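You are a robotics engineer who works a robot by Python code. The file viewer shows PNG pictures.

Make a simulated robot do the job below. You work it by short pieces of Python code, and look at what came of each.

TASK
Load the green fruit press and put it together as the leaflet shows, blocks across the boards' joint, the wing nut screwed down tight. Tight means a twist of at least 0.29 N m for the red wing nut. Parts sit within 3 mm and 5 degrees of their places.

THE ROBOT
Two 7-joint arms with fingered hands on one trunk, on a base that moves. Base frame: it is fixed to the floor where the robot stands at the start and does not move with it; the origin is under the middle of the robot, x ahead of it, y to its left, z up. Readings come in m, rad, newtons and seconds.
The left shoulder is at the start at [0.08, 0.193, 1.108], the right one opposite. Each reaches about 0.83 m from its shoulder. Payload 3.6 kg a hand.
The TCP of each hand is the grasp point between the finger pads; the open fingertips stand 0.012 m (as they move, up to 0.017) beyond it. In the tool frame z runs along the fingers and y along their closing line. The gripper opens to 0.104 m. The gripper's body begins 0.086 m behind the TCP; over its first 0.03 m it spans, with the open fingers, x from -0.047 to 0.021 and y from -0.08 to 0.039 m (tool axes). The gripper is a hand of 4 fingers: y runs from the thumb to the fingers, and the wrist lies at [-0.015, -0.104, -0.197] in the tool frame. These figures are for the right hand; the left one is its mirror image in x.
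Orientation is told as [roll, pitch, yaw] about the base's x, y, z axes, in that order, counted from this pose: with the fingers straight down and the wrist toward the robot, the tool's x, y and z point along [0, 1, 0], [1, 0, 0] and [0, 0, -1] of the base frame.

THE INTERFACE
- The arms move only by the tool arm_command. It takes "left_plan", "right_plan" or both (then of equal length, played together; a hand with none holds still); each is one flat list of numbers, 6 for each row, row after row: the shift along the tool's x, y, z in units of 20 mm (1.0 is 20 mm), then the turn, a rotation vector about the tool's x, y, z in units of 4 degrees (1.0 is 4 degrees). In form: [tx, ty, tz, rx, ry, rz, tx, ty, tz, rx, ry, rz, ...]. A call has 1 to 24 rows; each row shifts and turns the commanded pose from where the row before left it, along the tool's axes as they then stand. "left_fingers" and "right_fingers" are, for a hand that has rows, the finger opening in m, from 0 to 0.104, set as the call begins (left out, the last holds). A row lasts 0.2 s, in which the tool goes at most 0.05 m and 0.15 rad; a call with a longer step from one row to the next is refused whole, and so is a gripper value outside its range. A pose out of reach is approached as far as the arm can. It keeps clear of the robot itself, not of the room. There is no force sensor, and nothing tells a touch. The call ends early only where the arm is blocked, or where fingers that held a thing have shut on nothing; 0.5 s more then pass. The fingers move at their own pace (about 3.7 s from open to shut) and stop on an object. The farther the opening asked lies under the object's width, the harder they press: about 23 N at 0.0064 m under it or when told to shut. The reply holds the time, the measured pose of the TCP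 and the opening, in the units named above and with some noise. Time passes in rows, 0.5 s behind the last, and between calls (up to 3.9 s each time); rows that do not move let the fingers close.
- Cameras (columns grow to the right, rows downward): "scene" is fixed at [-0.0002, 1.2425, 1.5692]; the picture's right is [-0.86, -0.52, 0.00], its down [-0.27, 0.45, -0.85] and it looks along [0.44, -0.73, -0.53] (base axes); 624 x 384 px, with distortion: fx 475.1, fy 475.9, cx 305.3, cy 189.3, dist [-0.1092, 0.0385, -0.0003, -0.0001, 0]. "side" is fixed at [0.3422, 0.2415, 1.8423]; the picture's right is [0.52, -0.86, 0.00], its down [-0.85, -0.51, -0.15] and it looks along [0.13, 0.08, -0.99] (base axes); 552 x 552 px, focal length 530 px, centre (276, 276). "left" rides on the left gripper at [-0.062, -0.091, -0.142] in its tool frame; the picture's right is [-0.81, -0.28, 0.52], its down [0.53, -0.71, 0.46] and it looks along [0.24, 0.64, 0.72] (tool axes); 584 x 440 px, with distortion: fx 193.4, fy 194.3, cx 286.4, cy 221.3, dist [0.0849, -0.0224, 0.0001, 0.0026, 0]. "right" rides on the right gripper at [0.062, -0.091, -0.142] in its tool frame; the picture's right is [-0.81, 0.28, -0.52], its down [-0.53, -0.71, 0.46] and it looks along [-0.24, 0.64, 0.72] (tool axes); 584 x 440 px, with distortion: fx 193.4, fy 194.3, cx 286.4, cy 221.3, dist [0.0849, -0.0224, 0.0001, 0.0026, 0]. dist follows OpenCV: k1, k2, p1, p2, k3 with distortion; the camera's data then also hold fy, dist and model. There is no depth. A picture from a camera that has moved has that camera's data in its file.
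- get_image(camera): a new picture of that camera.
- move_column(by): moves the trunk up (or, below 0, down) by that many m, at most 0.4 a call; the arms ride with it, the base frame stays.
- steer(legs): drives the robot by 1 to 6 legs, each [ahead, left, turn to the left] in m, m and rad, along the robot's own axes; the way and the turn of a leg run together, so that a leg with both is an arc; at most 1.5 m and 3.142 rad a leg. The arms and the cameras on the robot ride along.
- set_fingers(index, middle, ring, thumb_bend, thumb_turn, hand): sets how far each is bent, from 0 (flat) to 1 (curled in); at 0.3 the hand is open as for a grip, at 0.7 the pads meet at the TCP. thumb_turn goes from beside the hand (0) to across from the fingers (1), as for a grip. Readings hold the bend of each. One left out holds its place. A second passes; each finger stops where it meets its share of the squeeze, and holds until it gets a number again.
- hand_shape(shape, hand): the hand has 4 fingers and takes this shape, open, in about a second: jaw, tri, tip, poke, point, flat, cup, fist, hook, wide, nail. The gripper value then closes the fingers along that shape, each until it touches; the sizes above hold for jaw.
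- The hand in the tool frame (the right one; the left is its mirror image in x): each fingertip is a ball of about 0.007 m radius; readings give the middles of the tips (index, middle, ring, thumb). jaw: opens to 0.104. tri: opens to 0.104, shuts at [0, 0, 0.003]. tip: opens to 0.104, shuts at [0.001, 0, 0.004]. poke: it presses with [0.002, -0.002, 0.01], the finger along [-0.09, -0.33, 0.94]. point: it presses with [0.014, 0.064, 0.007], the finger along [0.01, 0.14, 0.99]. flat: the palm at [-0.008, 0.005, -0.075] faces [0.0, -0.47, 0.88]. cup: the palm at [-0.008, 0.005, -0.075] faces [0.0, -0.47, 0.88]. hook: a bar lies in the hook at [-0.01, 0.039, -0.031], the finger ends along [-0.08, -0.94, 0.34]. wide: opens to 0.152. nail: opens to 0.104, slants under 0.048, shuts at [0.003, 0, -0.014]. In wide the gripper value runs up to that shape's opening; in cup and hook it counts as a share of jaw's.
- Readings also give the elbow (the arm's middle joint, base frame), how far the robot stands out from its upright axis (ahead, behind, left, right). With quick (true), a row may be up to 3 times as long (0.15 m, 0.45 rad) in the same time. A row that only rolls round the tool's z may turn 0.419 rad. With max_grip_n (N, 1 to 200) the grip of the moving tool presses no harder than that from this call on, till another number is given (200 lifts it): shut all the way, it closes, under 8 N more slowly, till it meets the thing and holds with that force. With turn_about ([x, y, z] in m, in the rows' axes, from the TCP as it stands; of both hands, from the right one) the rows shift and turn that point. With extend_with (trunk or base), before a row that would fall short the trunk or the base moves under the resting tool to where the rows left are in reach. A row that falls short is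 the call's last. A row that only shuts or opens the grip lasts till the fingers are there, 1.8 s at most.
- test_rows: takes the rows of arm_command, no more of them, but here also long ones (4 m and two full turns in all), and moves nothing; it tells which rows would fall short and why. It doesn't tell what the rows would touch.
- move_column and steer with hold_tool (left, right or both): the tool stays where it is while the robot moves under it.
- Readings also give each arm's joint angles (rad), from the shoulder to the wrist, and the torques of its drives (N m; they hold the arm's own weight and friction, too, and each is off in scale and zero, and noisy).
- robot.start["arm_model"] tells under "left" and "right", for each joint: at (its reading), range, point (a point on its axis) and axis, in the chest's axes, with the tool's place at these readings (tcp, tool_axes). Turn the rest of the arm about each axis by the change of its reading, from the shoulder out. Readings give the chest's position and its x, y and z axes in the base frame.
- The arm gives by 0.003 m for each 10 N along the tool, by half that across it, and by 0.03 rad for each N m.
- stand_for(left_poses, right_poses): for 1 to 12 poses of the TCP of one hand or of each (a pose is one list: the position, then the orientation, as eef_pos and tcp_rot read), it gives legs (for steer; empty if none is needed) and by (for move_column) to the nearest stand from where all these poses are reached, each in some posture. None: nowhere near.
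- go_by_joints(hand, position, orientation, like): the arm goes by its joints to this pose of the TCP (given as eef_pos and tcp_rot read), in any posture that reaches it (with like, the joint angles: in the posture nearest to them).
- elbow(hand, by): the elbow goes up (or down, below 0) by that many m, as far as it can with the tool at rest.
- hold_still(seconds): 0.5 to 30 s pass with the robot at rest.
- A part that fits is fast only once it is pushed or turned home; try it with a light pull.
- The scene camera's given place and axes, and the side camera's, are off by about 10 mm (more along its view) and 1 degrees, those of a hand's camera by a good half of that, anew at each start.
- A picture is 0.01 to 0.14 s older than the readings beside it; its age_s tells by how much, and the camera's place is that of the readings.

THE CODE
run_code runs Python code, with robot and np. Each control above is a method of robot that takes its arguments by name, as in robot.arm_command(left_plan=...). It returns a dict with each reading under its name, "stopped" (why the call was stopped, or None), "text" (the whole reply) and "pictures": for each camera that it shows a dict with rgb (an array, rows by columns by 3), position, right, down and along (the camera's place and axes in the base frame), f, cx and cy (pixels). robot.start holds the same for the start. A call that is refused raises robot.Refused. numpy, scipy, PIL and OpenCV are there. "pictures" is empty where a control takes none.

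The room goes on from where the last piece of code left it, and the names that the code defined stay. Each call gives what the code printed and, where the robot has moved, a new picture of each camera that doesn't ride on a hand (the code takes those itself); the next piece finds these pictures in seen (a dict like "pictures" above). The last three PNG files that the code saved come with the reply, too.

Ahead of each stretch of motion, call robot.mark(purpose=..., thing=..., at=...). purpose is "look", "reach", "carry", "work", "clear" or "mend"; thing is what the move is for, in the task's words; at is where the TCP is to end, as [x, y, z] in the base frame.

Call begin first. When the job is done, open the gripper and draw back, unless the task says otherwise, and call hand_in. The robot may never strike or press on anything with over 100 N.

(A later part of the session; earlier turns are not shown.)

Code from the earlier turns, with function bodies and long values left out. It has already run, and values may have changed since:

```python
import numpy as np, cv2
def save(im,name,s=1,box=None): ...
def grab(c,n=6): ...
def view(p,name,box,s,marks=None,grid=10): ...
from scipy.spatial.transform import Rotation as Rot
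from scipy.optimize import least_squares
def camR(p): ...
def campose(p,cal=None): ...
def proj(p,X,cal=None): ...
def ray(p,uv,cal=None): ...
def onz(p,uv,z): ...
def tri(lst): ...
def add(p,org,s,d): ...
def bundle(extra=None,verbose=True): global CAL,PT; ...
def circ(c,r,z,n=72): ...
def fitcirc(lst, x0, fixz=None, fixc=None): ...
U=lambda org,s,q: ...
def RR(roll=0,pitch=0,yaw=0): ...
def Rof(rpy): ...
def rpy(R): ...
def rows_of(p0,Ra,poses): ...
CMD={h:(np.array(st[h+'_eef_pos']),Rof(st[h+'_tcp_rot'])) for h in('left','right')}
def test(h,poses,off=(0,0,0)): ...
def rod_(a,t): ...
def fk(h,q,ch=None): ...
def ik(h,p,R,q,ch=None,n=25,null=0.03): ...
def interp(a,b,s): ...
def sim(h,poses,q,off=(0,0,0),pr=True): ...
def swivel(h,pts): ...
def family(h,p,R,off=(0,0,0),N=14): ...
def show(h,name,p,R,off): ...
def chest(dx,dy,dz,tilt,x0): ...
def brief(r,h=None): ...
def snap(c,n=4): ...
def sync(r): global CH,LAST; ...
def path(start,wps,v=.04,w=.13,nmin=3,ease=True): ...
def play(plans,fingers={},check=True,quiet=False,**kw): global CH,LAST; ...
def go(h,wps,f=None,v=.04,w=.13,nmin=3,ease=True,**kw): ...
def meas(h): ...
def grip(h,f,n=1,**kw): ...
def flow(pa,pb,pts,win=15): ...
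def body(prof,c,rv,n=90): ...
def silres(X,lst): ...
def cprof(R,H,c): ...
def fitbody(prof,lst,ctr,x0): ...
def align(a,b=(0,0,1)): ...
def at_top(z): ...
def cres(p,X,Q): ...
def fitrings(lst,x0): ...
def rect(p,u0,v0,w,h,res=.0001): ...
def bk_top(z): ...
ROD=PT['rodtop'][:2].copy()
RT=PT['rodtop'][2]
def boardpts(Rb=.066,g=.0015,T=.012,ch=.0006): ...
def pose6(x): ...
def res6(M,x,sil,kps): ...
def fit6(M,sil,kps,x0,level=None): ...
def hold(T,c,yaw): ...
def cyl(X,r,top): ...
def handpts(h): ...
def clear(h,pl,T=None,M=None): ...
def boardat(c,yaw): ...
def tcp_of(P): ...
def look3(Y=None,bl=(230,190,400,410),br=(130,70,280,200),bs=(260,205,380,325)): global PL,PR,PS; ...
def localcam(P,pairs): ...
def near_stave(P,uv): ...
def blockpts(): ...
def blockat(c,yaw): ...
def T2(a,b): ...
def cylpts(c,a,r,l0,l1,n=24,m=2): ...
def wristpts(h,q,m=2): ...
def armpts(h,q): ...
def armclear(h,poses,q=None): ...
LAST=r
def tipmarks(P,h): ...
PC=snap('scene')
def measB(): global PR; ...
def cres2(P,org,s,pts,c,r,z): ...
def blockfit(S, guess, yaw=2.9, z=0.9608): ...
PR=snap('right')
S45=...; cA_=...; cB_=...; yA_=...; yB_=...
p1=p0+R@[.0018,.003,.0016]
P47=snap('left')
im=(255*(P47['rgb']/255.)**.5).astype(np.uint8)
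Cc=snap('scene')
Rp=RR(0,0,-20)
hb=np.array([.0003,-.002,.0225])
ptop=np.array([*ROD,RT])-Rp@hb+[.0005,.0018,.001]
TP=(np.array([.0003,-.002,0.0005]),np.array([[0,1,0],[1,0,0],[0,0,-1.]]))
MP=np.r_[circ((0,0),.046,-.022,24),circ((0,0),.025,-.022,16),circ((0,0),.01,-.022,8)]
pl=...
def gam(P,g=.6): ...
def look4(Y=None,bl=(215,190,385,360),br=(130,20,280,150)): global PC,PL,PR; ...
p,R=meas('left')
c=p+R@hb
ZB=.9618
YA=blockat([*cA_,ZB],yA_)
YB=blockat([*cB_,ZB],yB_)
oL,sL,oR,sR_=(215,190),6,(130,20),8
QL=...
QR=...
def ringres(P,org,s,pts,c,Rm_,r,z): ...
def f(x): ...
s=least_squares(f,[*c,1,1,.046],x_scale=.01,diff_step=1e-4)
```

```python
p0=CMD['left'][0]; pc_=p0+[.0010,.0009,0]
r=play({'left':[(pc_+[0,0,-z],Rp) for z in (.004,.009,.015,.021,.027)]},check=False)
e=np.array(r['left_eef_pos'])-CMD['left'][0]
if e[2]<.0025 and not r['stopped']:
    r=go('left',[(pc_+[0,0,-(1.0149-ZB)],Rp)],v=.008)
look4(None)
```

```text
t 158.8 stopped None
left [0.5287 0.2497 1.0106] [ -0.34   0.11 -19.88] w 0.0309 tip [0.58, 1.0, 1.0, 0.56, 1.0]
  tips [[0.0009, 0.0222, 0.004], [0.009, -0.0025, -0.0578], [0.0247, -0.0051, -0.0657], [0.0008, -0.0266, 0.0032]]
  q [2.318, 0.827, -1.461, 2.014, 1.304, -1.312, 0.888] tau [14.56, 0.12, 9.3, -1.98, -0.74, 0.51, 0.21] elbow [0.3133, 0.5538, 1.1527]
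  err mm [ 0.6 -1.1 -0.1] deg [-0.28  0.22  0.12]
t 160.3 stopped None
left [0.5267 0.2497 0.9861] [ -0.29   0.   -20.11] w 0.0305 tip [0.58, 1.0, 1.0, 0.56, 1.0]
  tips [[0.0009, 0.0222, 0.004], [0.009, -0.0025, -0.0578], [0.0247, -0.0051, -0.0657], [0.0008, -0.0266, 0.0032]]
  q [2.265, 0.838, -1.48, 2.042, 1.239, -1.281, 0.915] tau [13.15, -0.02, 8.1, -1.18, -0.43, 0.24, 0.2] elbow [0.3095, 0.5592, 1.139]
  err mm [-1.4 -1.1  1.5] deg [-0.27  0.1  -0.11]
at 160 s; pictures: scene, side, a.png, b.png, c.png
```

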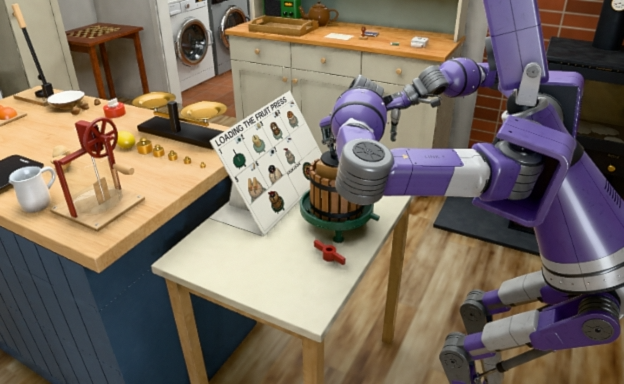

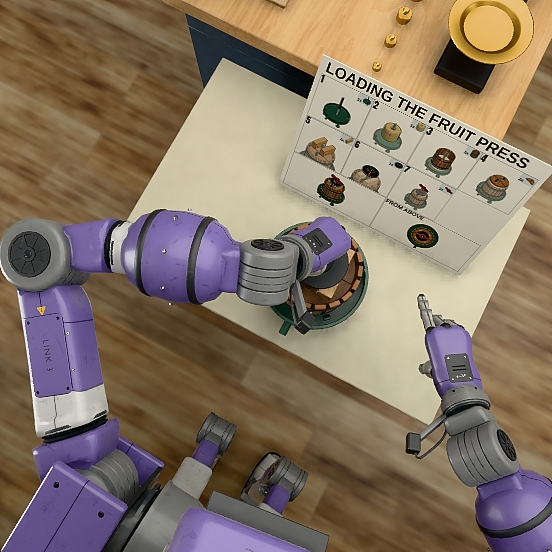

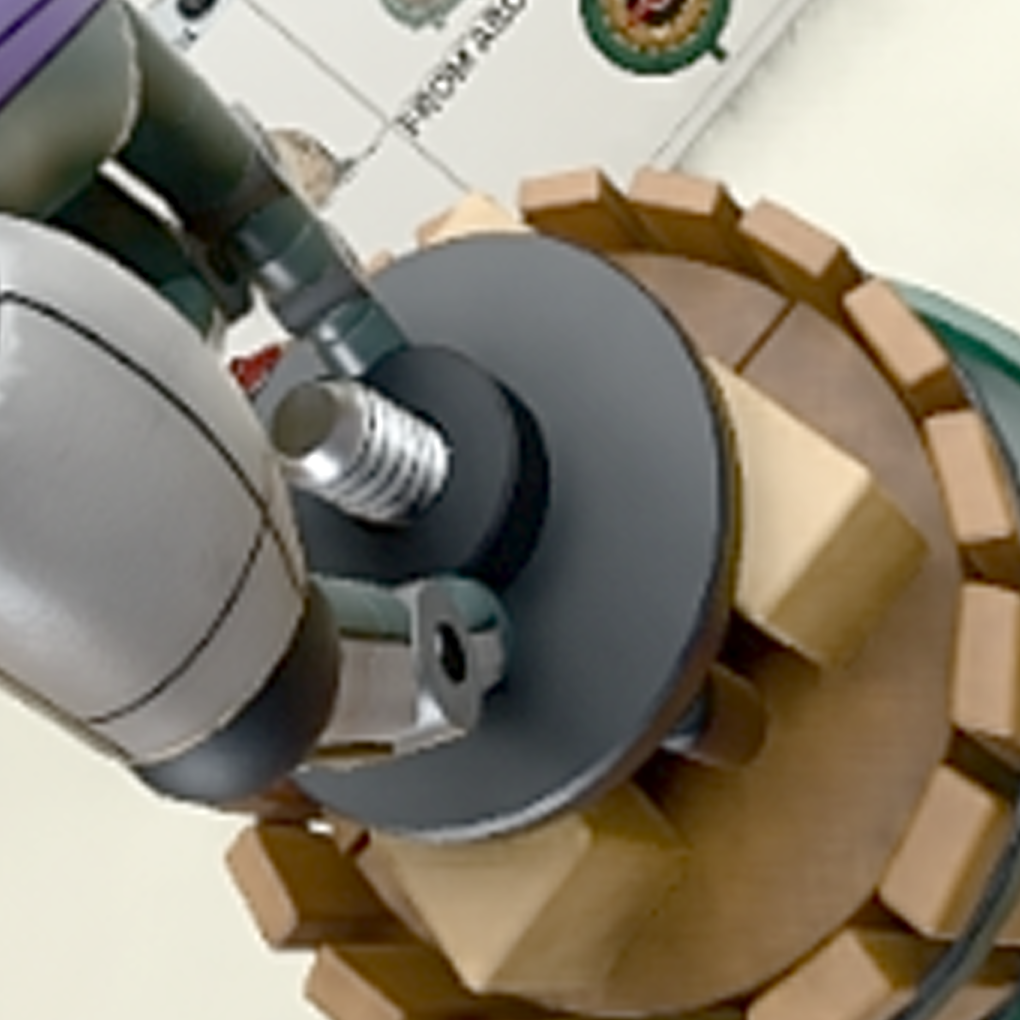

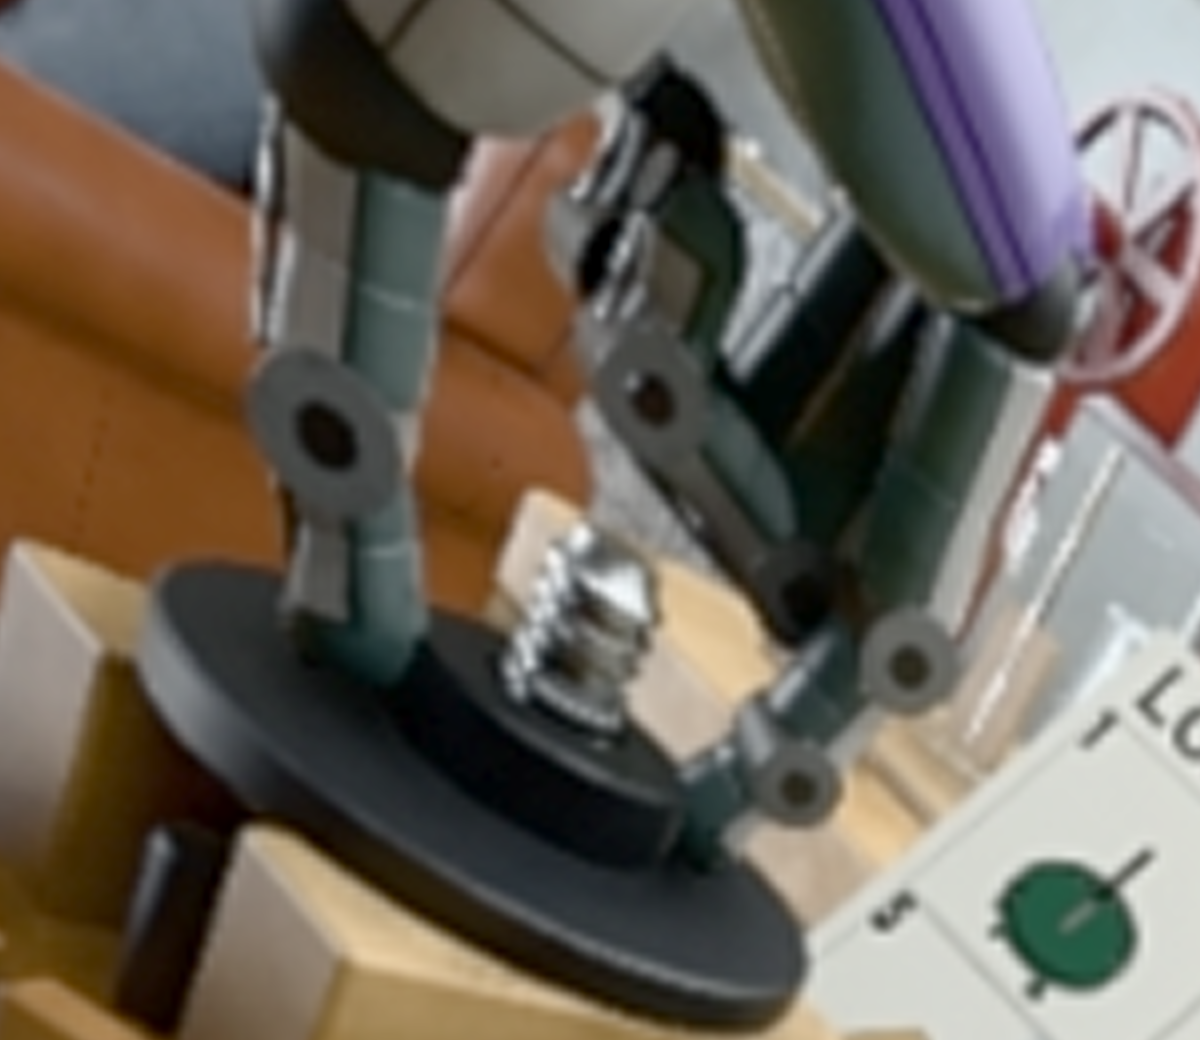

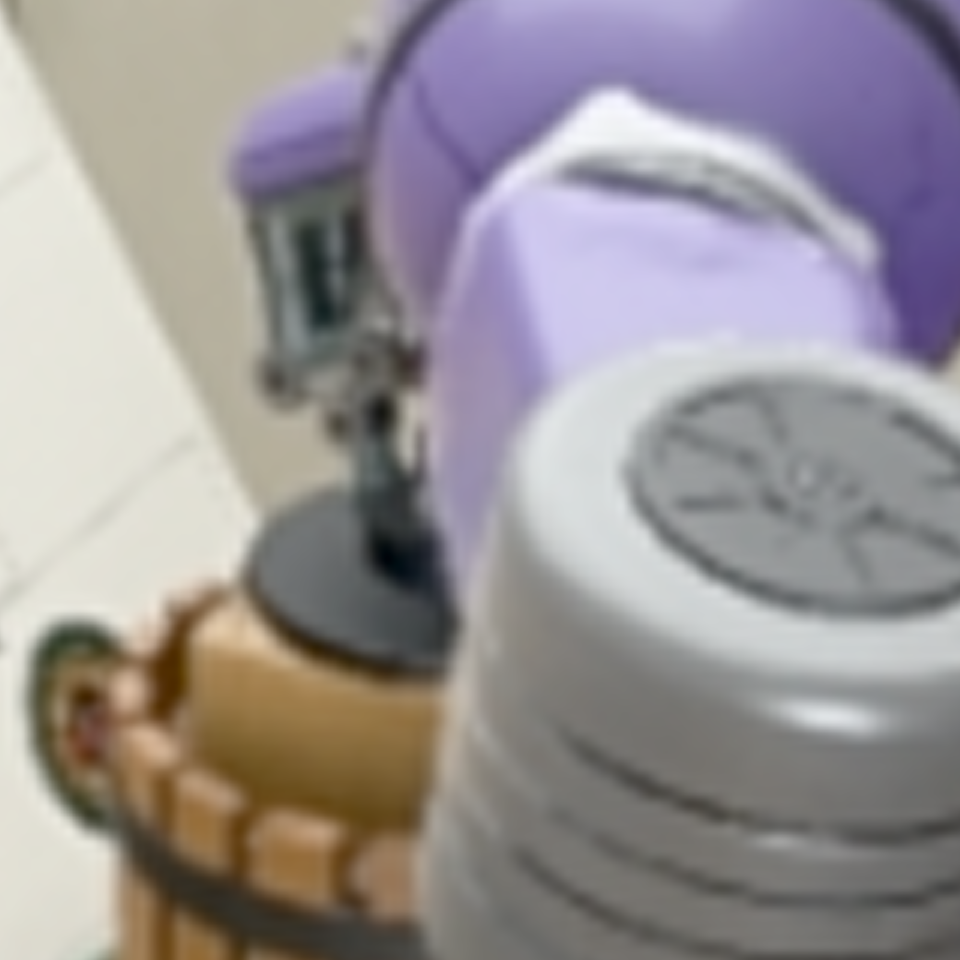

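```python
NUT=np.array([.4655,.3982]); Rn=RR(0,0,29)
p0=CMD['left'][0]
plN=path((p0+[0,0,.0015],Rp),[(p0+[0,0,.02],Rp),(p0+[0,.002,.052],Rp),((.495,.35,1.01),RR(0,0,0)),((.468,.402,.91),RR(0,0,22)),((*NUT,.825),Rn)],v=.035)
clear('left',plN+[(np.array([*NUT,.782]),Rn)]); q=armclear('left',plN[::3]+[(np.array([*NUT,.782]),Rn)])
seq=plN[::3]+[(np.array([*NUT,.782]),Rn),((.47,.39,.95),RR(0,0,25)),((.51,.29,1.05),RR(0,0,20))]+[((*ROD,1.03),RR(0,0,y)) for y in (20,0,-25,-50,-75,-100,-120,-135,-150,-165,-180)]
print(len(seq),test('left',seq)['text'])
sim('left',seq,np.array(LAST['left_joint angles']))
print(robot.start['arm_model']['left']['range'])
uv=proj(S45,np.array([*NUT,.786])); view(S45,'a.png',(200,230,270,300),14,marks=[uv])
```

```text
[0.528 0.251 0.999] yaw  -20 hand: rod 0.009 basket 0.047
[0.528 0.251 1.024] yaw  -20 hand: rod 0.014 basket 0.072
[0.523 0.271 1.033] yaw  -17 hand: rod 0.021 basket 0.081
[0.513 0.301 1.027] yaw  -11 hand: rod 0.037 basket 0.075
[0.503 0.33  1.019] yaw   -5 hand: rod 0.065 basket 0.067
[0.493 0.355 1.006] yaw    2 hand: rod 0.093 basket 0.061
[0.483 0.375 0.984] yaw    8 hand: rod 0.113 basket 0.059
[0.475 0.39  0.957] yaw   14 hand: rod 0.124 basket 0.066
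[0.47  0.4   0.927] yaw   20 hand: rod 0.116 basket 0.078
[0.467 0.402 0.895] yaw   24 hand: rod 0.101 basket 0.074
[0.466 0.401 0.863] yaw   27 hand: rod 0.092 basket 0.055
[0.466 0.4   0.838] yaw   28 hand: rod 0.089 basket 0.033
[0.466 0.398 0.825] yaw   29 hand: rod 0.087 basket 0.024
[0.466 0.398 0.782] yaw   29 hand: rod 0.087 basket 0.017
[0.528 0.251 0.999] arm: basket 0.175 rod 0.132 [ 2.25  0.83 -1.42  2.03  1.25 -1.33  0.89]
[0.513 0.301 1.027] arm: basket 0.208 rod 0.173 [ 2.29  0.95 -1.36  2.09  1.3  -1.44  0.96]
[0.483 0.375 0.984] arm: basket 0.184 rod 0.173 [ 2.25  1.16 -1.43  2.27  1.15 -1.53  1.25]
[0.467 0.402 0.895] arm: basket 0.116 rod 0.146 [ 2.1   1.2  -1.6   2.35  0.88 -1.54  1.59]
[0.466 0.398 0.825] arm: basket 0.070 rod 0.137 [ 1.97  1.12 -1.72  2.3   0.68 -1.52  1.79]
[0.466 0.398 0.782] arm: basket 0.066 rod 0.134 [ 1.86  1.1  -1.75  2.24  0.56 -1.46  1.83]
19 every row is in reach
left fingertips at the last pose, as now bent (base frame): [[0.502, 0.247, 1.026], [0.527, 0.239, 1.088], [0.529, 0.223, 1.096], [0.55, 0.247, 1.027]]
1 [ 2.25  0.83 -1.42  2.03  1.25 -1.33  0.89] err 0.000 marg 0.47 elbow [0.31 0.56 1.14]
2 [ 2.29  0.95 -1.36  2.09  1.3  -1.44  0.96] err 0.000 marg 0.42 elbow [0.28 0.58 1.15]
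3 [ 2.25  1.16 -1.43  2.27  1.15 -1.53  1.25] err 0.000 marg 0.24 elbow [0.23 0.62 1.13]
4 [ 2.1   1.2  -1.6   2.35  0.88 -1.54  1.59] err 0.000 marg 0.16 elbow [0.22 0.63 1.1 ]
5 [ 1.97  1.12 -1.72  2.3   0.68 -1.52  1.79] err 0.000 marg 0.17 elbow [0.24 0.61 1.08]
6 [ 1.86  1.1  -1.75  2.24  0.56 -1.46  1.83] err 0.000 marg 0.22 elbow [0.24 0.61 1.06]
7 [ 2.27  1.14 -1.58  2.33  1.05 -1.65  1.59] err 0.000 marg 0.17 elbow [0.24 0.62 1.13]
8 [ 2.56  0.75 -1.6   2.05  1.32 -1.69  1.59] err 0.000 marg 0.20 elbow [0.31 0.54 1.21]
9 [ 2.55  0.62 -1.66  1.98  1.3  -1.65  1.67] err 0.000 marg 0.32 elbow [0.33 0.5  1.22]
10 [ 2.45  0.73 -1.55  2.02  1.26 -1.5   1.3 ] err 0.000 marg 0.38 elbow [0.32 0.53 1.19]
11 [ 2.31  0.83 -1.4   1.99  1.37 -1.32  0.77] err 0.000 marg 0.49 elbow [0.31 0.56 1.16]
12 [ 2.21  0.85 -1.28  1.86  1.61 -1.25  0.18] err 0.000 marg 0.54 elbow [0.31 0.56 1.13]
13 [ 2.15  0.78 -1.21  1.67  1.87 -1.34 -0.39] err 0.000 marg 0.67 elbow [0.32 0.55 1.12]
14 [ 2.17  0.67 -1.24  1.43  2.07 -1.53 -0.89] err 0.000 marg 0.48 elbow [0.34 0.52 1.13]
15 [ 2.26  0.56 -1.39  1.24  2.24 -1.68 -1.27] err 0.000 marg 0.32 elbow [0.36 0.49 1.15]
16 [ 2.36  0.47 -1.58  1.1   2.37 -1.79 -1.58] err 0.000 marg 0.21 elbow [0.37 0.46 1.17]
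17 [ 2.43  0.36 -1.76  0.98  2.46 -1.9  -1.88] err 0.000 marg 0.10 elbow [0.37 0.43 1.19]
18 [ 2.5   0.25 -1.94  0.89  2.53 -2.   -2.18] err 0.000 marg 0.00 elbow [0.37 0.4  1.21]
19 [ 2.56  0.15 -2.12  0.84  2.57 -2.01 -2.5 ] err 0.018 marg 0.00 elbow [0.37 0.37 1.22]
[[-1.15192, 2.96706], [-0.40143, 2.56563], [-2.56563, 2.56563], [0.03491, 2.51327], [-2.86234, 2.86234], [-2.00713, 2.00713], [-3.00197, 3.00197]]
at 160 s; pictures: scene, side, a.png
```

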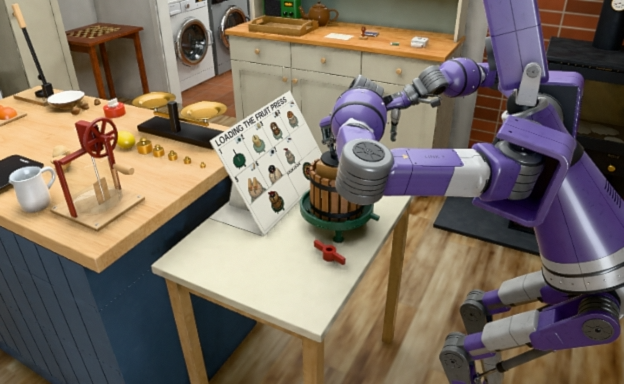

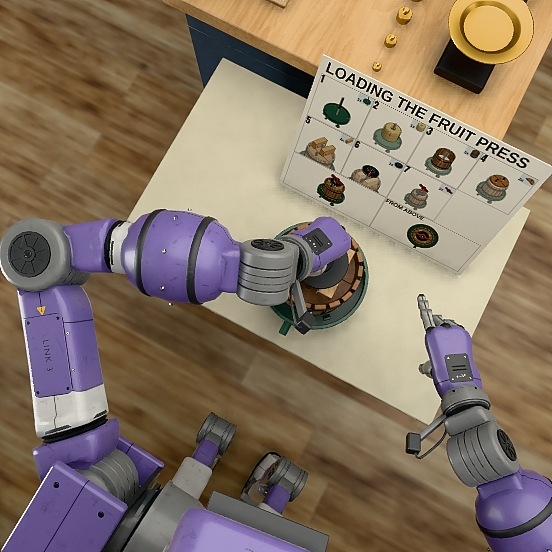

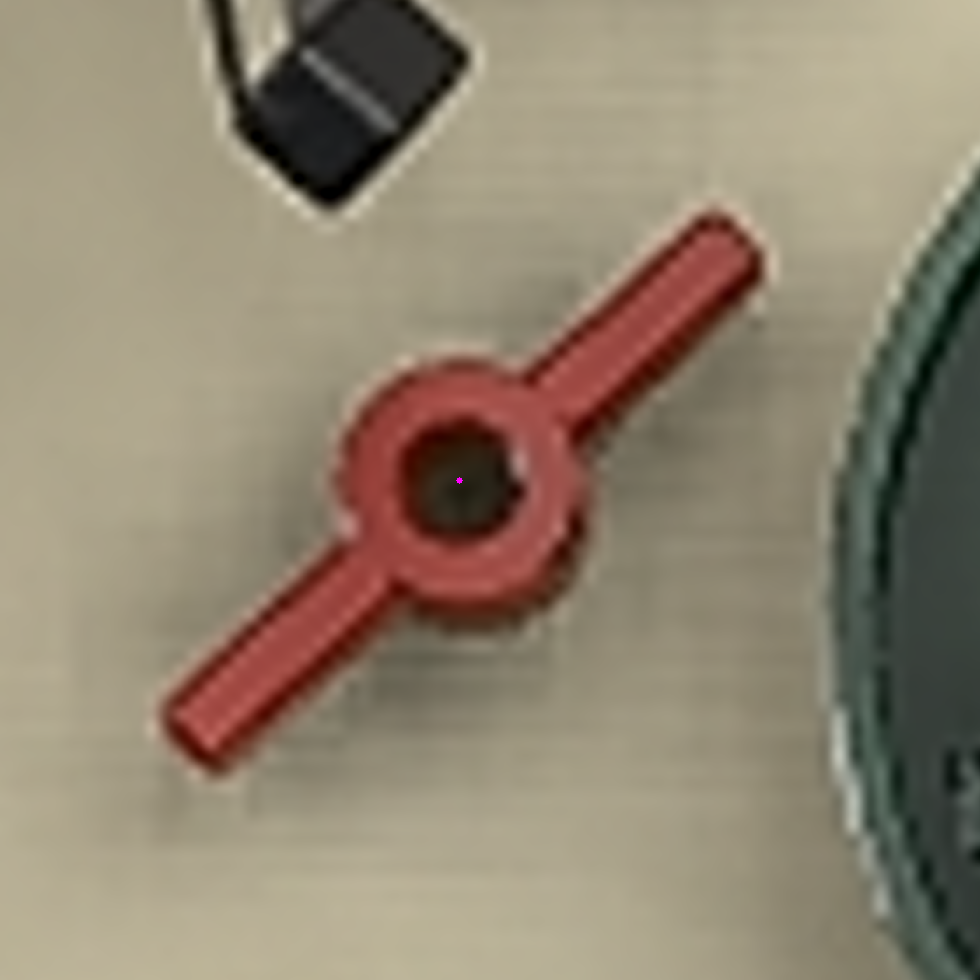

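```python
Rn=RR(0,0,31)
robot.mark(purpose='clear',thing='black plate',at=[.527,.25,1.04])
r=play({'left':[(p0+[0,0,.0008*k],Rp) for k in (1,2,3)]},{'left':.058},check=False)
robot.mark(purpose='reach',thing='red wing nut',at=[.4655,.3982,.782])
r=go('left',[(p0+[0,0,.025],Rp),(p0+[0,.003,.058],Rp),((.495,.35,1.015),RR(0,0,0)),((.468,.402,.91),RR(0,0,23)),((NUT[0],NUT[1]+.0015,.818),Rn)],v=.035)
P50=snap('left'); S50=snap('side'); R50=snap('right')
view(gam(P50,.8),'a.png',(210,190,410,370),5,marks=np.r_[tipmarks(P50,'left'),proj(P50,circ(NUT,.017,.786,12))])
view(S50,'b.png',(260,205,380,325),9,marks=proj(S50,np.r_[YA[:4],YB[:4],[[*ROD,RT]],circ(ROD,.046,ZB+.008,16)]))
view(gam(R50,.7),'c.png',(130,20,280,170),7,marks=proj(R50,np.r_[YA[:4],YB[:4],[[*ROD,RT]]]))
```

```text
t 162.4 stopped None
left [0.5266 0.2491 0.9864] [ -0.23   0.17 -20.05] w 0.0567 tip [0.48, 0.93, 0.95, 0.49, 1.0]
  tips [[-0.0003, 0.0344, 0.0039], [0.0094, -0.0043, -0.047], [0.0254, -0.0076, -0.0551], [-0.0001, -0.0367, 0.003]]
  q [2.265, 0.84, -1.478, 2.04, 1.241, -1.283, 0.911] tau [12.48, 0.22, 7.43, -1.18, -0.46, 0.13, 0.23] elbow [0.3068, 0.5612, 1.142]
  err mm [-1.5 -1.7 -0.6] deg [-0.16  0.24 -0.05]
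t 165.5 stopped None
left [0.4661 0.3976 0.8169] [ 0.    0.11 30.77] w 0.0565 tip [0.47, 0.93, 0.95, 0.49, 1.0]
  tips [[-0.0005, 0.0365, 0.0039], [0.0094, -0.0043, -0.047], [0.0254, -0.0076, -0.0551], [0.0002, -0.0376, 0.0028]]
  q [1.972, 1.101, -1.744, 2.283, 0.674, -1.527, 1.827] tau [9.7, 1.99, 6.18, 1.35, -0.69, -0.42, 0.24] elbow [0.2439, 0.6091, 1.0738]
  err mm [ 0.6 -2.1 -1.1] deg [-0.06  0.1  -0.23]
at 165 s; pictures: scene, side, a.png, b.png, c.png
```

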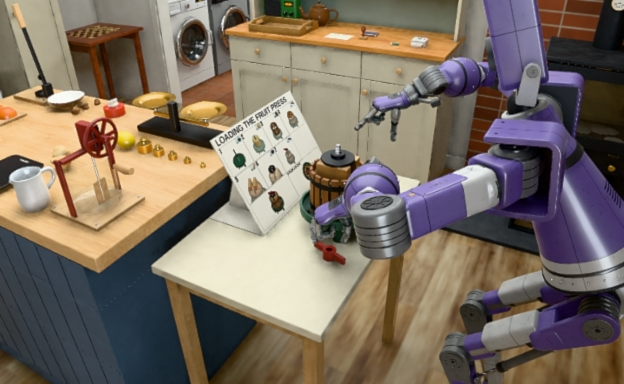

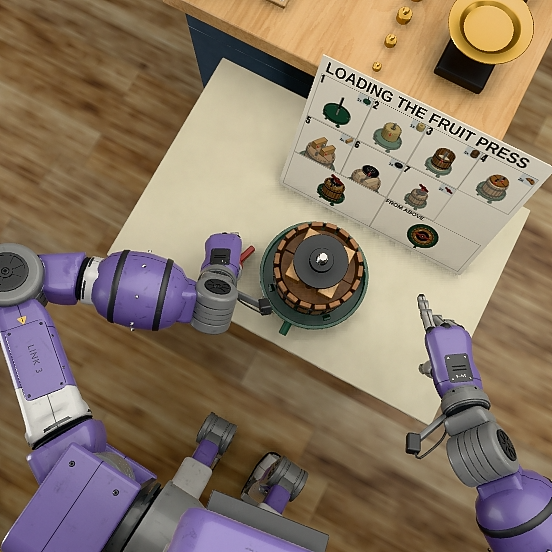

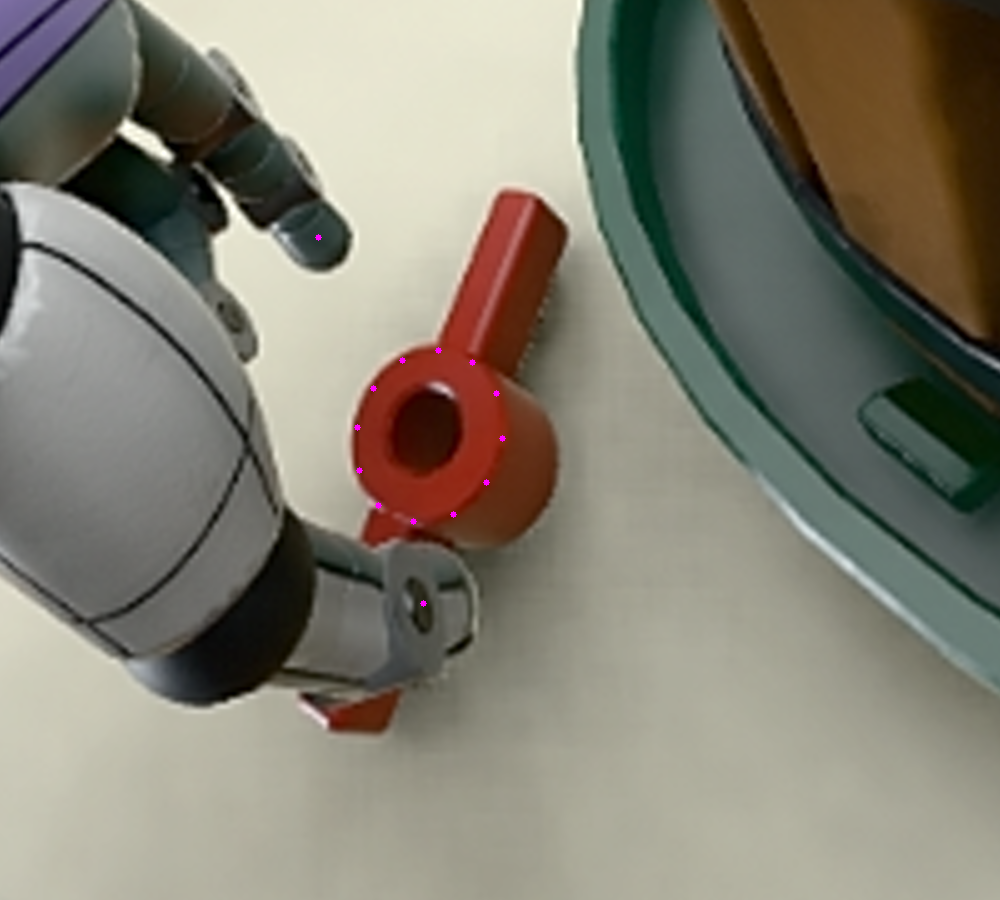

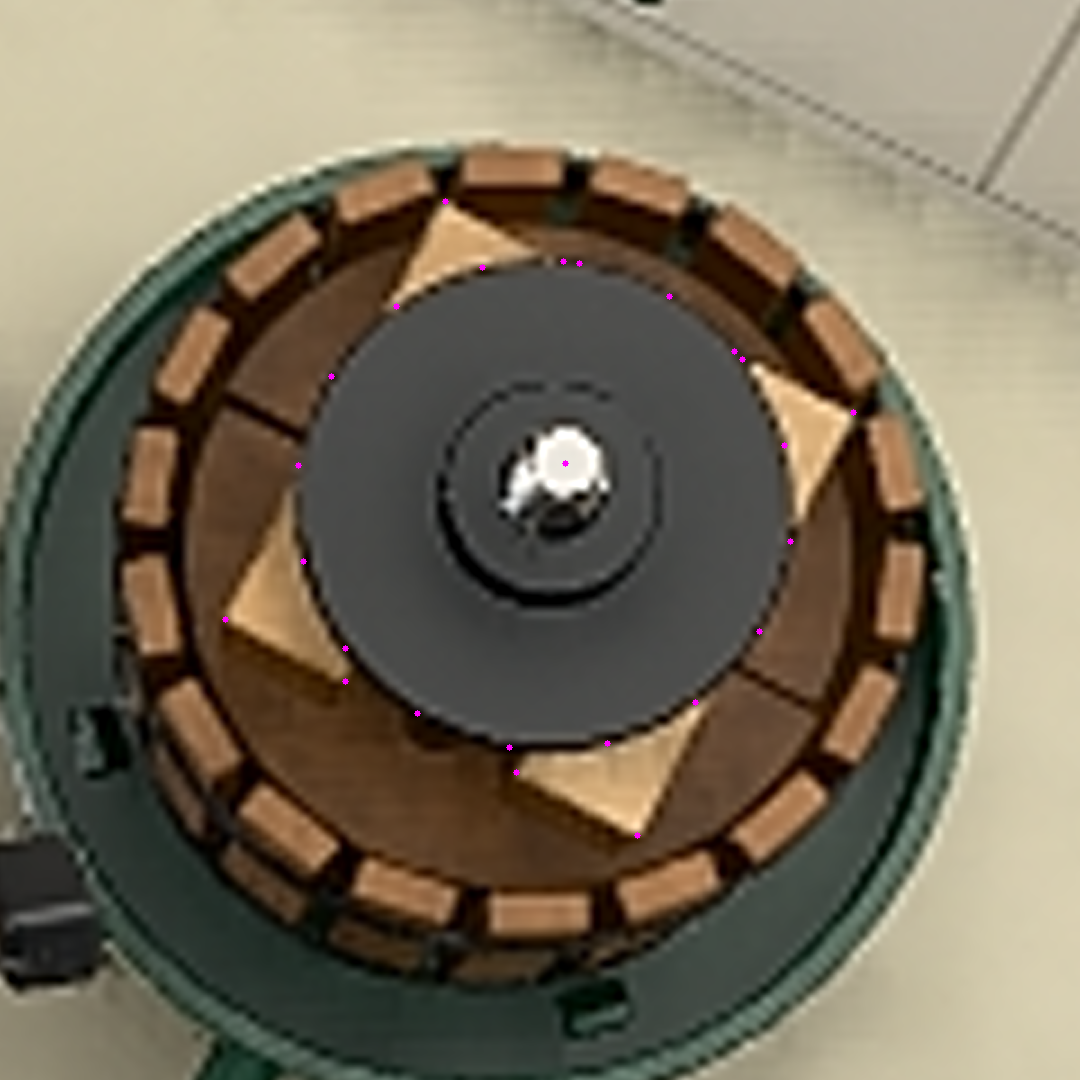

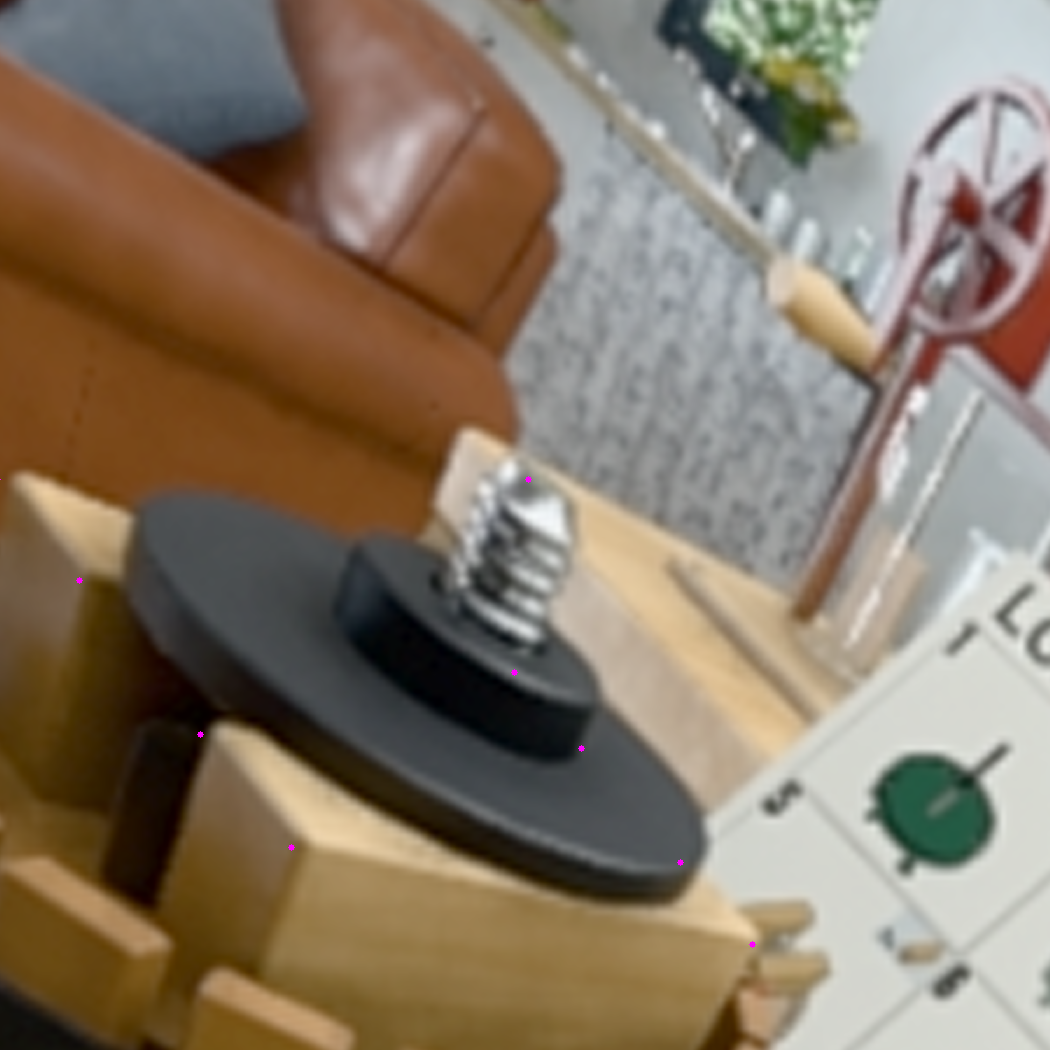

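```python
o=(210,190)
def f(x,z0=.758):
    c=x[:2]; H,Rb,Rh=x[2:5]
    return np.r_[cres2(P50,o,5,[(440,344),(351,440),(415,524),(507,430),(373,378),(487,490)],c,Rb,z0+H),cres2(P50,o,5,[(559,460),(545,413),(535,523),(490,547)],c,Rb,z0),cres2(P50,o,5,[(432,381),(389,430),(420,474),(463,425)],c,Rh,z0+H)]
s=least_squares(f,[*NUT,.028,.017,.009],x_scale=.01,diff_step=1e-3); print(s.x,s.fun.round(1))
c=np.r_[s.x[:2],.758+s.x[2]]; p,R=tcp_of(P50); print(p,R.T@(c-p))
for z in (.786,.784,.782): 
    a=onz(P50,U(o,5,(499,189)),z); b=onz(P50,U(o,5,(537,193)),z); m=(a+b)/2-c; print(z,np.linalg.norm(a-b),np.hypot(*m[:2]),np.degrees(np.arctan2(m[1],m[0])),[ (zz,(onz(P50,U(o,5,(569,232)),zz)-b)[:2].round(4)) for zz in (.762,.766,.77)])
```

```text
[0.4665 0.3992 0.0266 0.0183 0.0091] [-0.3  0.   0.   0.  -0.   0.5  0.  -0.4  0.1  0.   0.8 -0.2 -0.2 -0.5]
[0.4661 0.3966 0.8171] [0.002  0.0017 0.0325]
0.786 0.009505366435821847 0.05441734736338586 -16.086453511311124 [(0.762, array([0.0013, 0.0023])), (0.766, array([-0.0005,  0.0005])), (0.77, array([-0.0023, -0.0012]))]
0.784 0.009613725374924291 0.055143024187645114 -14.768401325240927 [(0.762, array([0.0003, 0.0013])), (0.766, array([-0.0015, -0.0005])), (0.77, array([-0.0034, -0.0022]))]
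0.782 0.00972208431402661 0.0558971161479821 -13.485247953151104 [(0.762, array([-0.0007,  0.0003])), (0.766, array([-0.0026, -0.0014])), (0.77, array([-0.0044, -0.0032]))]
at 165 s; pictures: none, as the robot has not moved
```

```python
r=go('left',[((.4657,.4008,.7805),Rn)],v=.02)
P51=snap('left')
view(gam(P51,.8),'a.png',(210,190,380,360),6,marks=np.r_[tipmarks(P51,'left'),proj(P51,circ((.4658,.3988),.018,.7855,12))]); print(tcp_of(P51)[0])
```

```text
t 166.7 stopped None
left [0.4649 0.3997 0.781 ] [ 0.    0.11 30.71] w 0.0565 tip [0.47, 0.93, 0.95, 0.49, 1.0]
  tips [[-0.0005, 0.0365, 0.0039], [0.0094, -0.0043, -0.047], [0.0254, -0.0076, -0.0551], [0.0002, -0.0376, 0.0028]]
  q [1.92, 1.084, -1.815, 2.238, 0.579, -1.461, 1.876] tau [9.23, 1.97, 5.87, 0.97, -0.6, -0.37, 0.25] elbow [0.247, 0.6041, 1.0626]
  err mm [-0.8 -1.1  0.5] deg [-0.06  0.1  -0.29]
[0.4648 0.3993 0.7804]
at 167 s; pictures: scene, side, a.png
```

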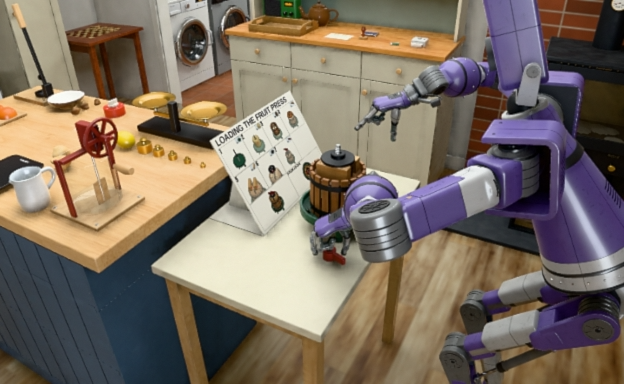

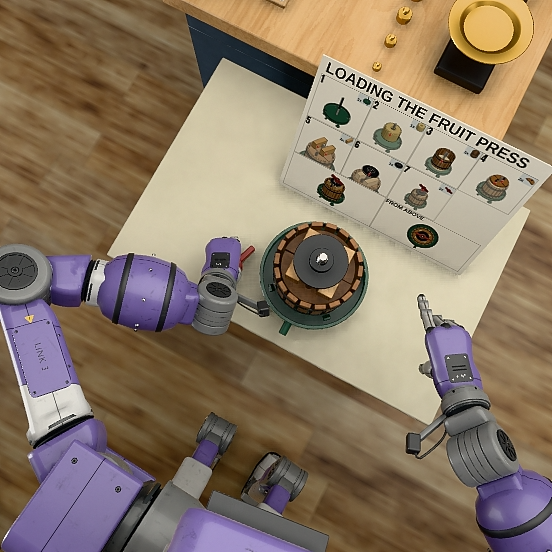

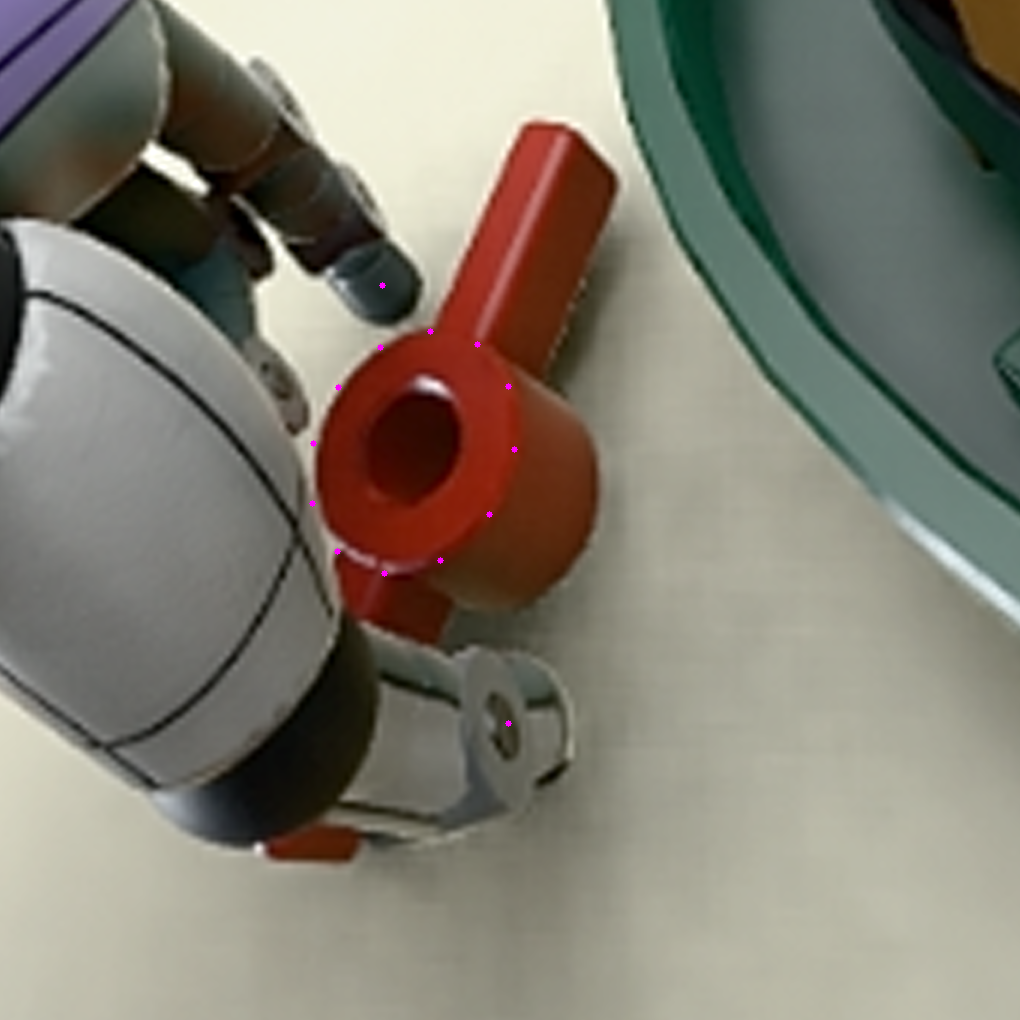

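```python
p1=CMD['left'][0]+Rn@[-.0008,.0005,0]
r=play({'left':[(p1,Rn)]*7},{'left':0.0},check=False,max_grip_n=15)
P52=snap('left'); pg,Rg=tcp_of(P52)
view(gam(P52,.8),'a.png',(210,190,380,360),6,marks=tipmarks(P52,'left'))
tp=np.array(r['left_fingertips'])
if .04<tp[0,1]-tp[3,1]<.052 and abs(tp[0,0])<.004:
    robot.mark(purpose='carry',thing='red wing nut',at=[.525,.249,1.028])
    r=go('left',[(p1+[0,0,.035],Rn)],v=.018)
    P53=snap('left'); view(gam(P53,.8),'b.png',(210,190,380,360),6,marks=tipmarks(P53,'left'))
```

```text
t 169.4 stopped None
left [0.4666 0.3983 0.7801] [ 0.    0.11 30.71] w 0.0302 tip [0.6, 1.0, 1.0, 0.57, 1.0]
  tips [[-0.0013, 0.0204, 0.0042], [0.0091, -0.0034, -0.0582], [0.0245, -0.0047, -0.0651], [-0.0004, -0.0226, 0.0036]]
  q [1.92, 1.08, -1.815, 2.232, 0.579, -1.459, 1.874] tau [9.84, 1.91, 6.32, 1.24, -0.75, -0.51, 0.23] elbow [0.2464, 0.6078, 1.0664]
  err mm [ 0.1 -2.1 -0.4] deg [-0.06  0.1  -0.29]
t 170.6 stopped None
left [0.4644 0.3991 0.816 ] [ 0.    0.11 30.71] w 0.0297 tip [0.6, 1.0, 1.0, 0.57, 1.0]
  tips [[-0.0013, 0.0204, 0.0042], [0.0091, -0.0034, -0.0582], [0.0245, -0.0047, -0.0651], [-0.0004, -0.0226, 0.0036]]
  q [1.976, 1.112, -1.756, 2.285, 0.667, -1.517, 1.827] tau [10.93, 2.01, 7.35, 1.34, -0.83, -0.52, 0.19] elbow [0.2416, 0.6132, 1.0759]
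  err mm [-2.1 -1.3  0.5] deg [-0.06  0.1  -0.29]
at 171 s; pictures: scene, side, a.png, b.png
```

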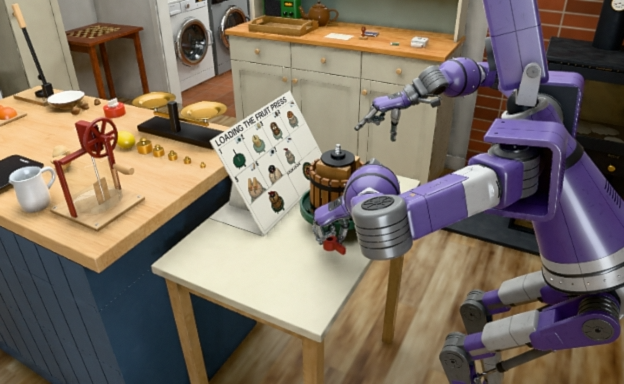

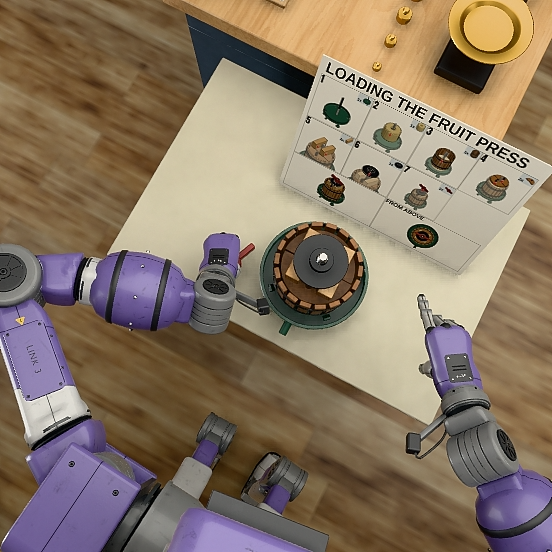

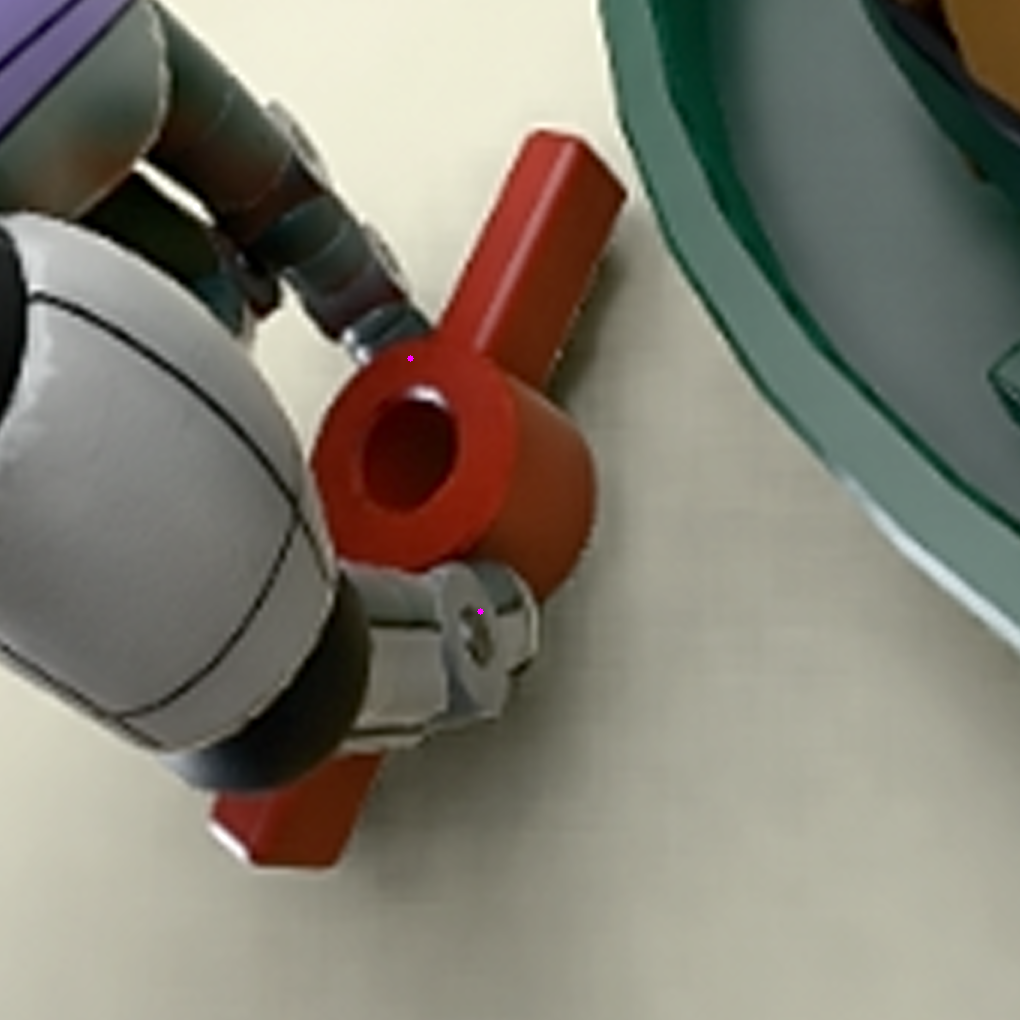

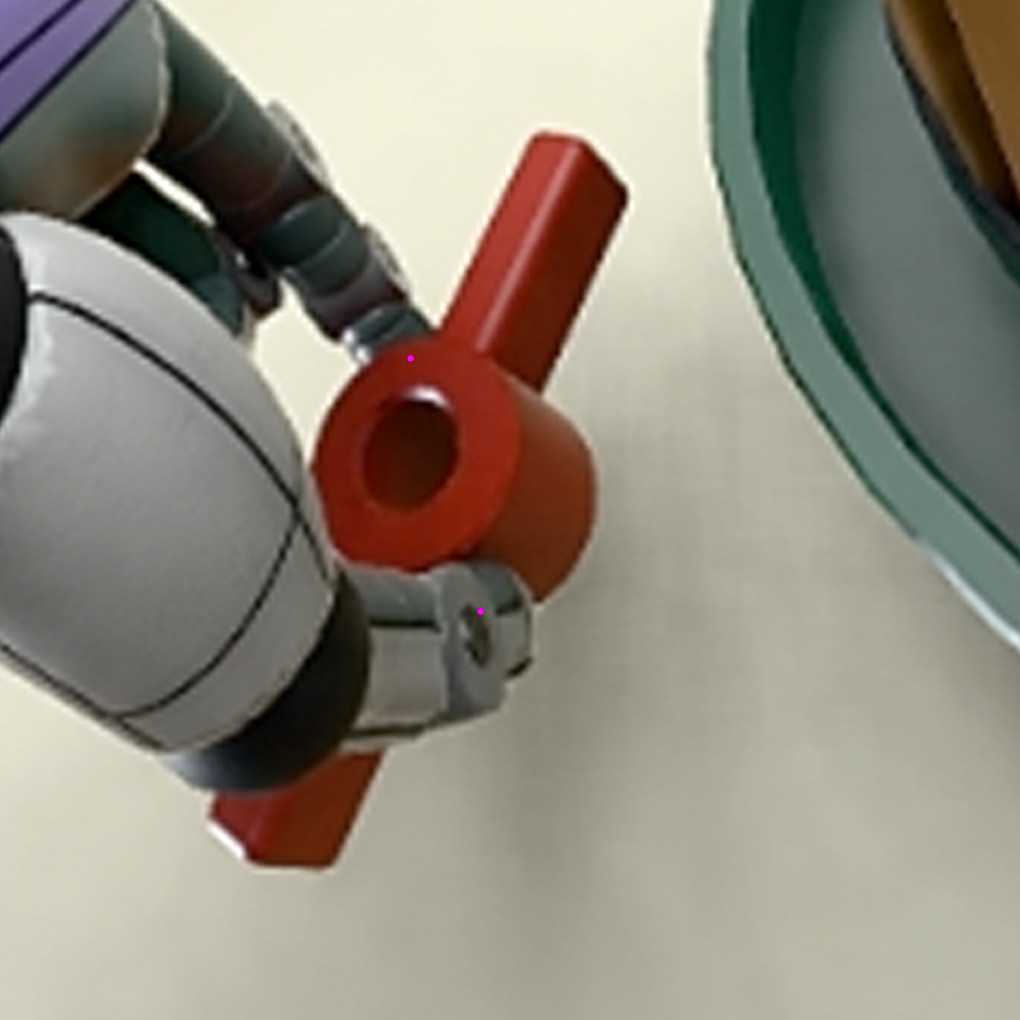

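```python
hn=np.array([-.0008,-.001,.022]); R20=RR(0,0,20)
ptop=np.array([*ROD,RT])-R20@hn+[.0012,.0015,0]; print(ptop)
TN=(np.array([-.0008,-.001,.022]),Rn.T@Rot.from_euler('z',-17.5,degrees=True).as_matrix())
MN=np.r_[circ((0,0),.018,0,12),[[x,y,.006] for x in np.linspace(-.055,.055,9) for y in(-.005,.005)]]
pl=path(CMD['left'],[((.468,.398,.92),RR(0,0,28)),((.495,.33,1.03),RR(0,0,22)),(ptop+[-.004,.010,.022],R20),(ptop+[0,0,.005],R20)],v=.03)
clear('left',pl,TN,MN)
r=play({'left':pl})
p,R=meas('left'); c=p+R@hn
look4(np.r_[circ(c[:2],.018,c[2],12),[c+[0,0,.027]],[[*ROD,z] for z in (RT,1.0,.984)]],bl=(215,190,385,360),br=(130,10,280,150))
```

```text
[0.5267 0.2516 1.0302]
[0.467 0.4   0.827] yaw   31 hand: rod 0.084 basket 0.023 | part: rod 0.121 basket 0.051 minz 0.805
[0.467 0.4   0.851] yaw   30 hand: rod 0.085 basket 0.040 | part: rod 0.120 basket 0.050 minz 0.829
[0.467 0.399 0.881] yaw   29 hand: rod 0.086 basket 0.066 | part: rod 0.119 basket 0.049 minz 0.859
[0.468 0.398 0.911] yaw   28 hand: rod 0.095 basket 0.071 | part: rod 0.117 basket 0.047 minz 0.889
[0.469 0.395 0.94 ] yaw   27 hand: rod 0.108 basket 0.069 | part: rod 0.112 basket 0.042 minz 0.918
[0.474 0.384 0.967] yaw   26 hand: rod 0.121 basket 0.062 | part: rod 0.100 basket 0.031 minz 0.945
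[0.48  0.368 0.992] yaw   24 hand: rod 0.113 basket 0.062 | part: rod 0.083 basket 0.037 minz 0.970
[0.487 0.35  1.014] yaw   23 hand: rod 0.093 basket 0.068 | part: rod 0.064 basket 0.052 minz 0.992
[0.496 0.327 1.032] yaw   22 hand: rod 0.073 basket 0.080 | part: rod 0.044 basket 0.069 minz 1.010
[0.506 0.302 1.043] yaw   21 hand: rod 0.052 basket 0.091 | part: rod 0.030 basket 0.080 minz 1.021
[0.517 0.275 1.05 ] yaw   20 hand: rod 0.039 basket 0.098 | part: rod 0.020 basket 0.087 minz 1.028
[0.525 0.256 1.046] yaw   20 hand: rod 0.030 basket 0.094 | part: rod 0.016 basket 0.083 minz 1.024
[0.527 0.252 1.035] yaw   20 hand: rod 0.019 basket 0.083 | part: rod 0.010 basket 0.072 minz 1.013
t 173.5 stopped None
left [0.5244 0.2488 1.0347] [-0.17  0.11 19.94] w 0.0294 tip [0.6, 1.0, 1.0, 0.57, 1.0]
  tips [[-0.0013, 0.0204, 0.0042], [0.0091, -0.0019, -0.0588], [0.0251, -0.0034, -0.0646], [-0.0004, -0.0226, 0.0036]]
  q [2.402, 0.62, -1.475, 1.972, 1.223, -1.78, 1.616] tau [13.89, 0.36, 7.67, -1.84, -0.97, -0.17, 0.29] elbow [0.3398, 0.5015, 1.1832]
  err mm [-2.3 -2.8 -0.5] deg [-0.2   0.05 -0.06]
at 174 s; pictures: scene, side, a.png, b.png, c.png
```

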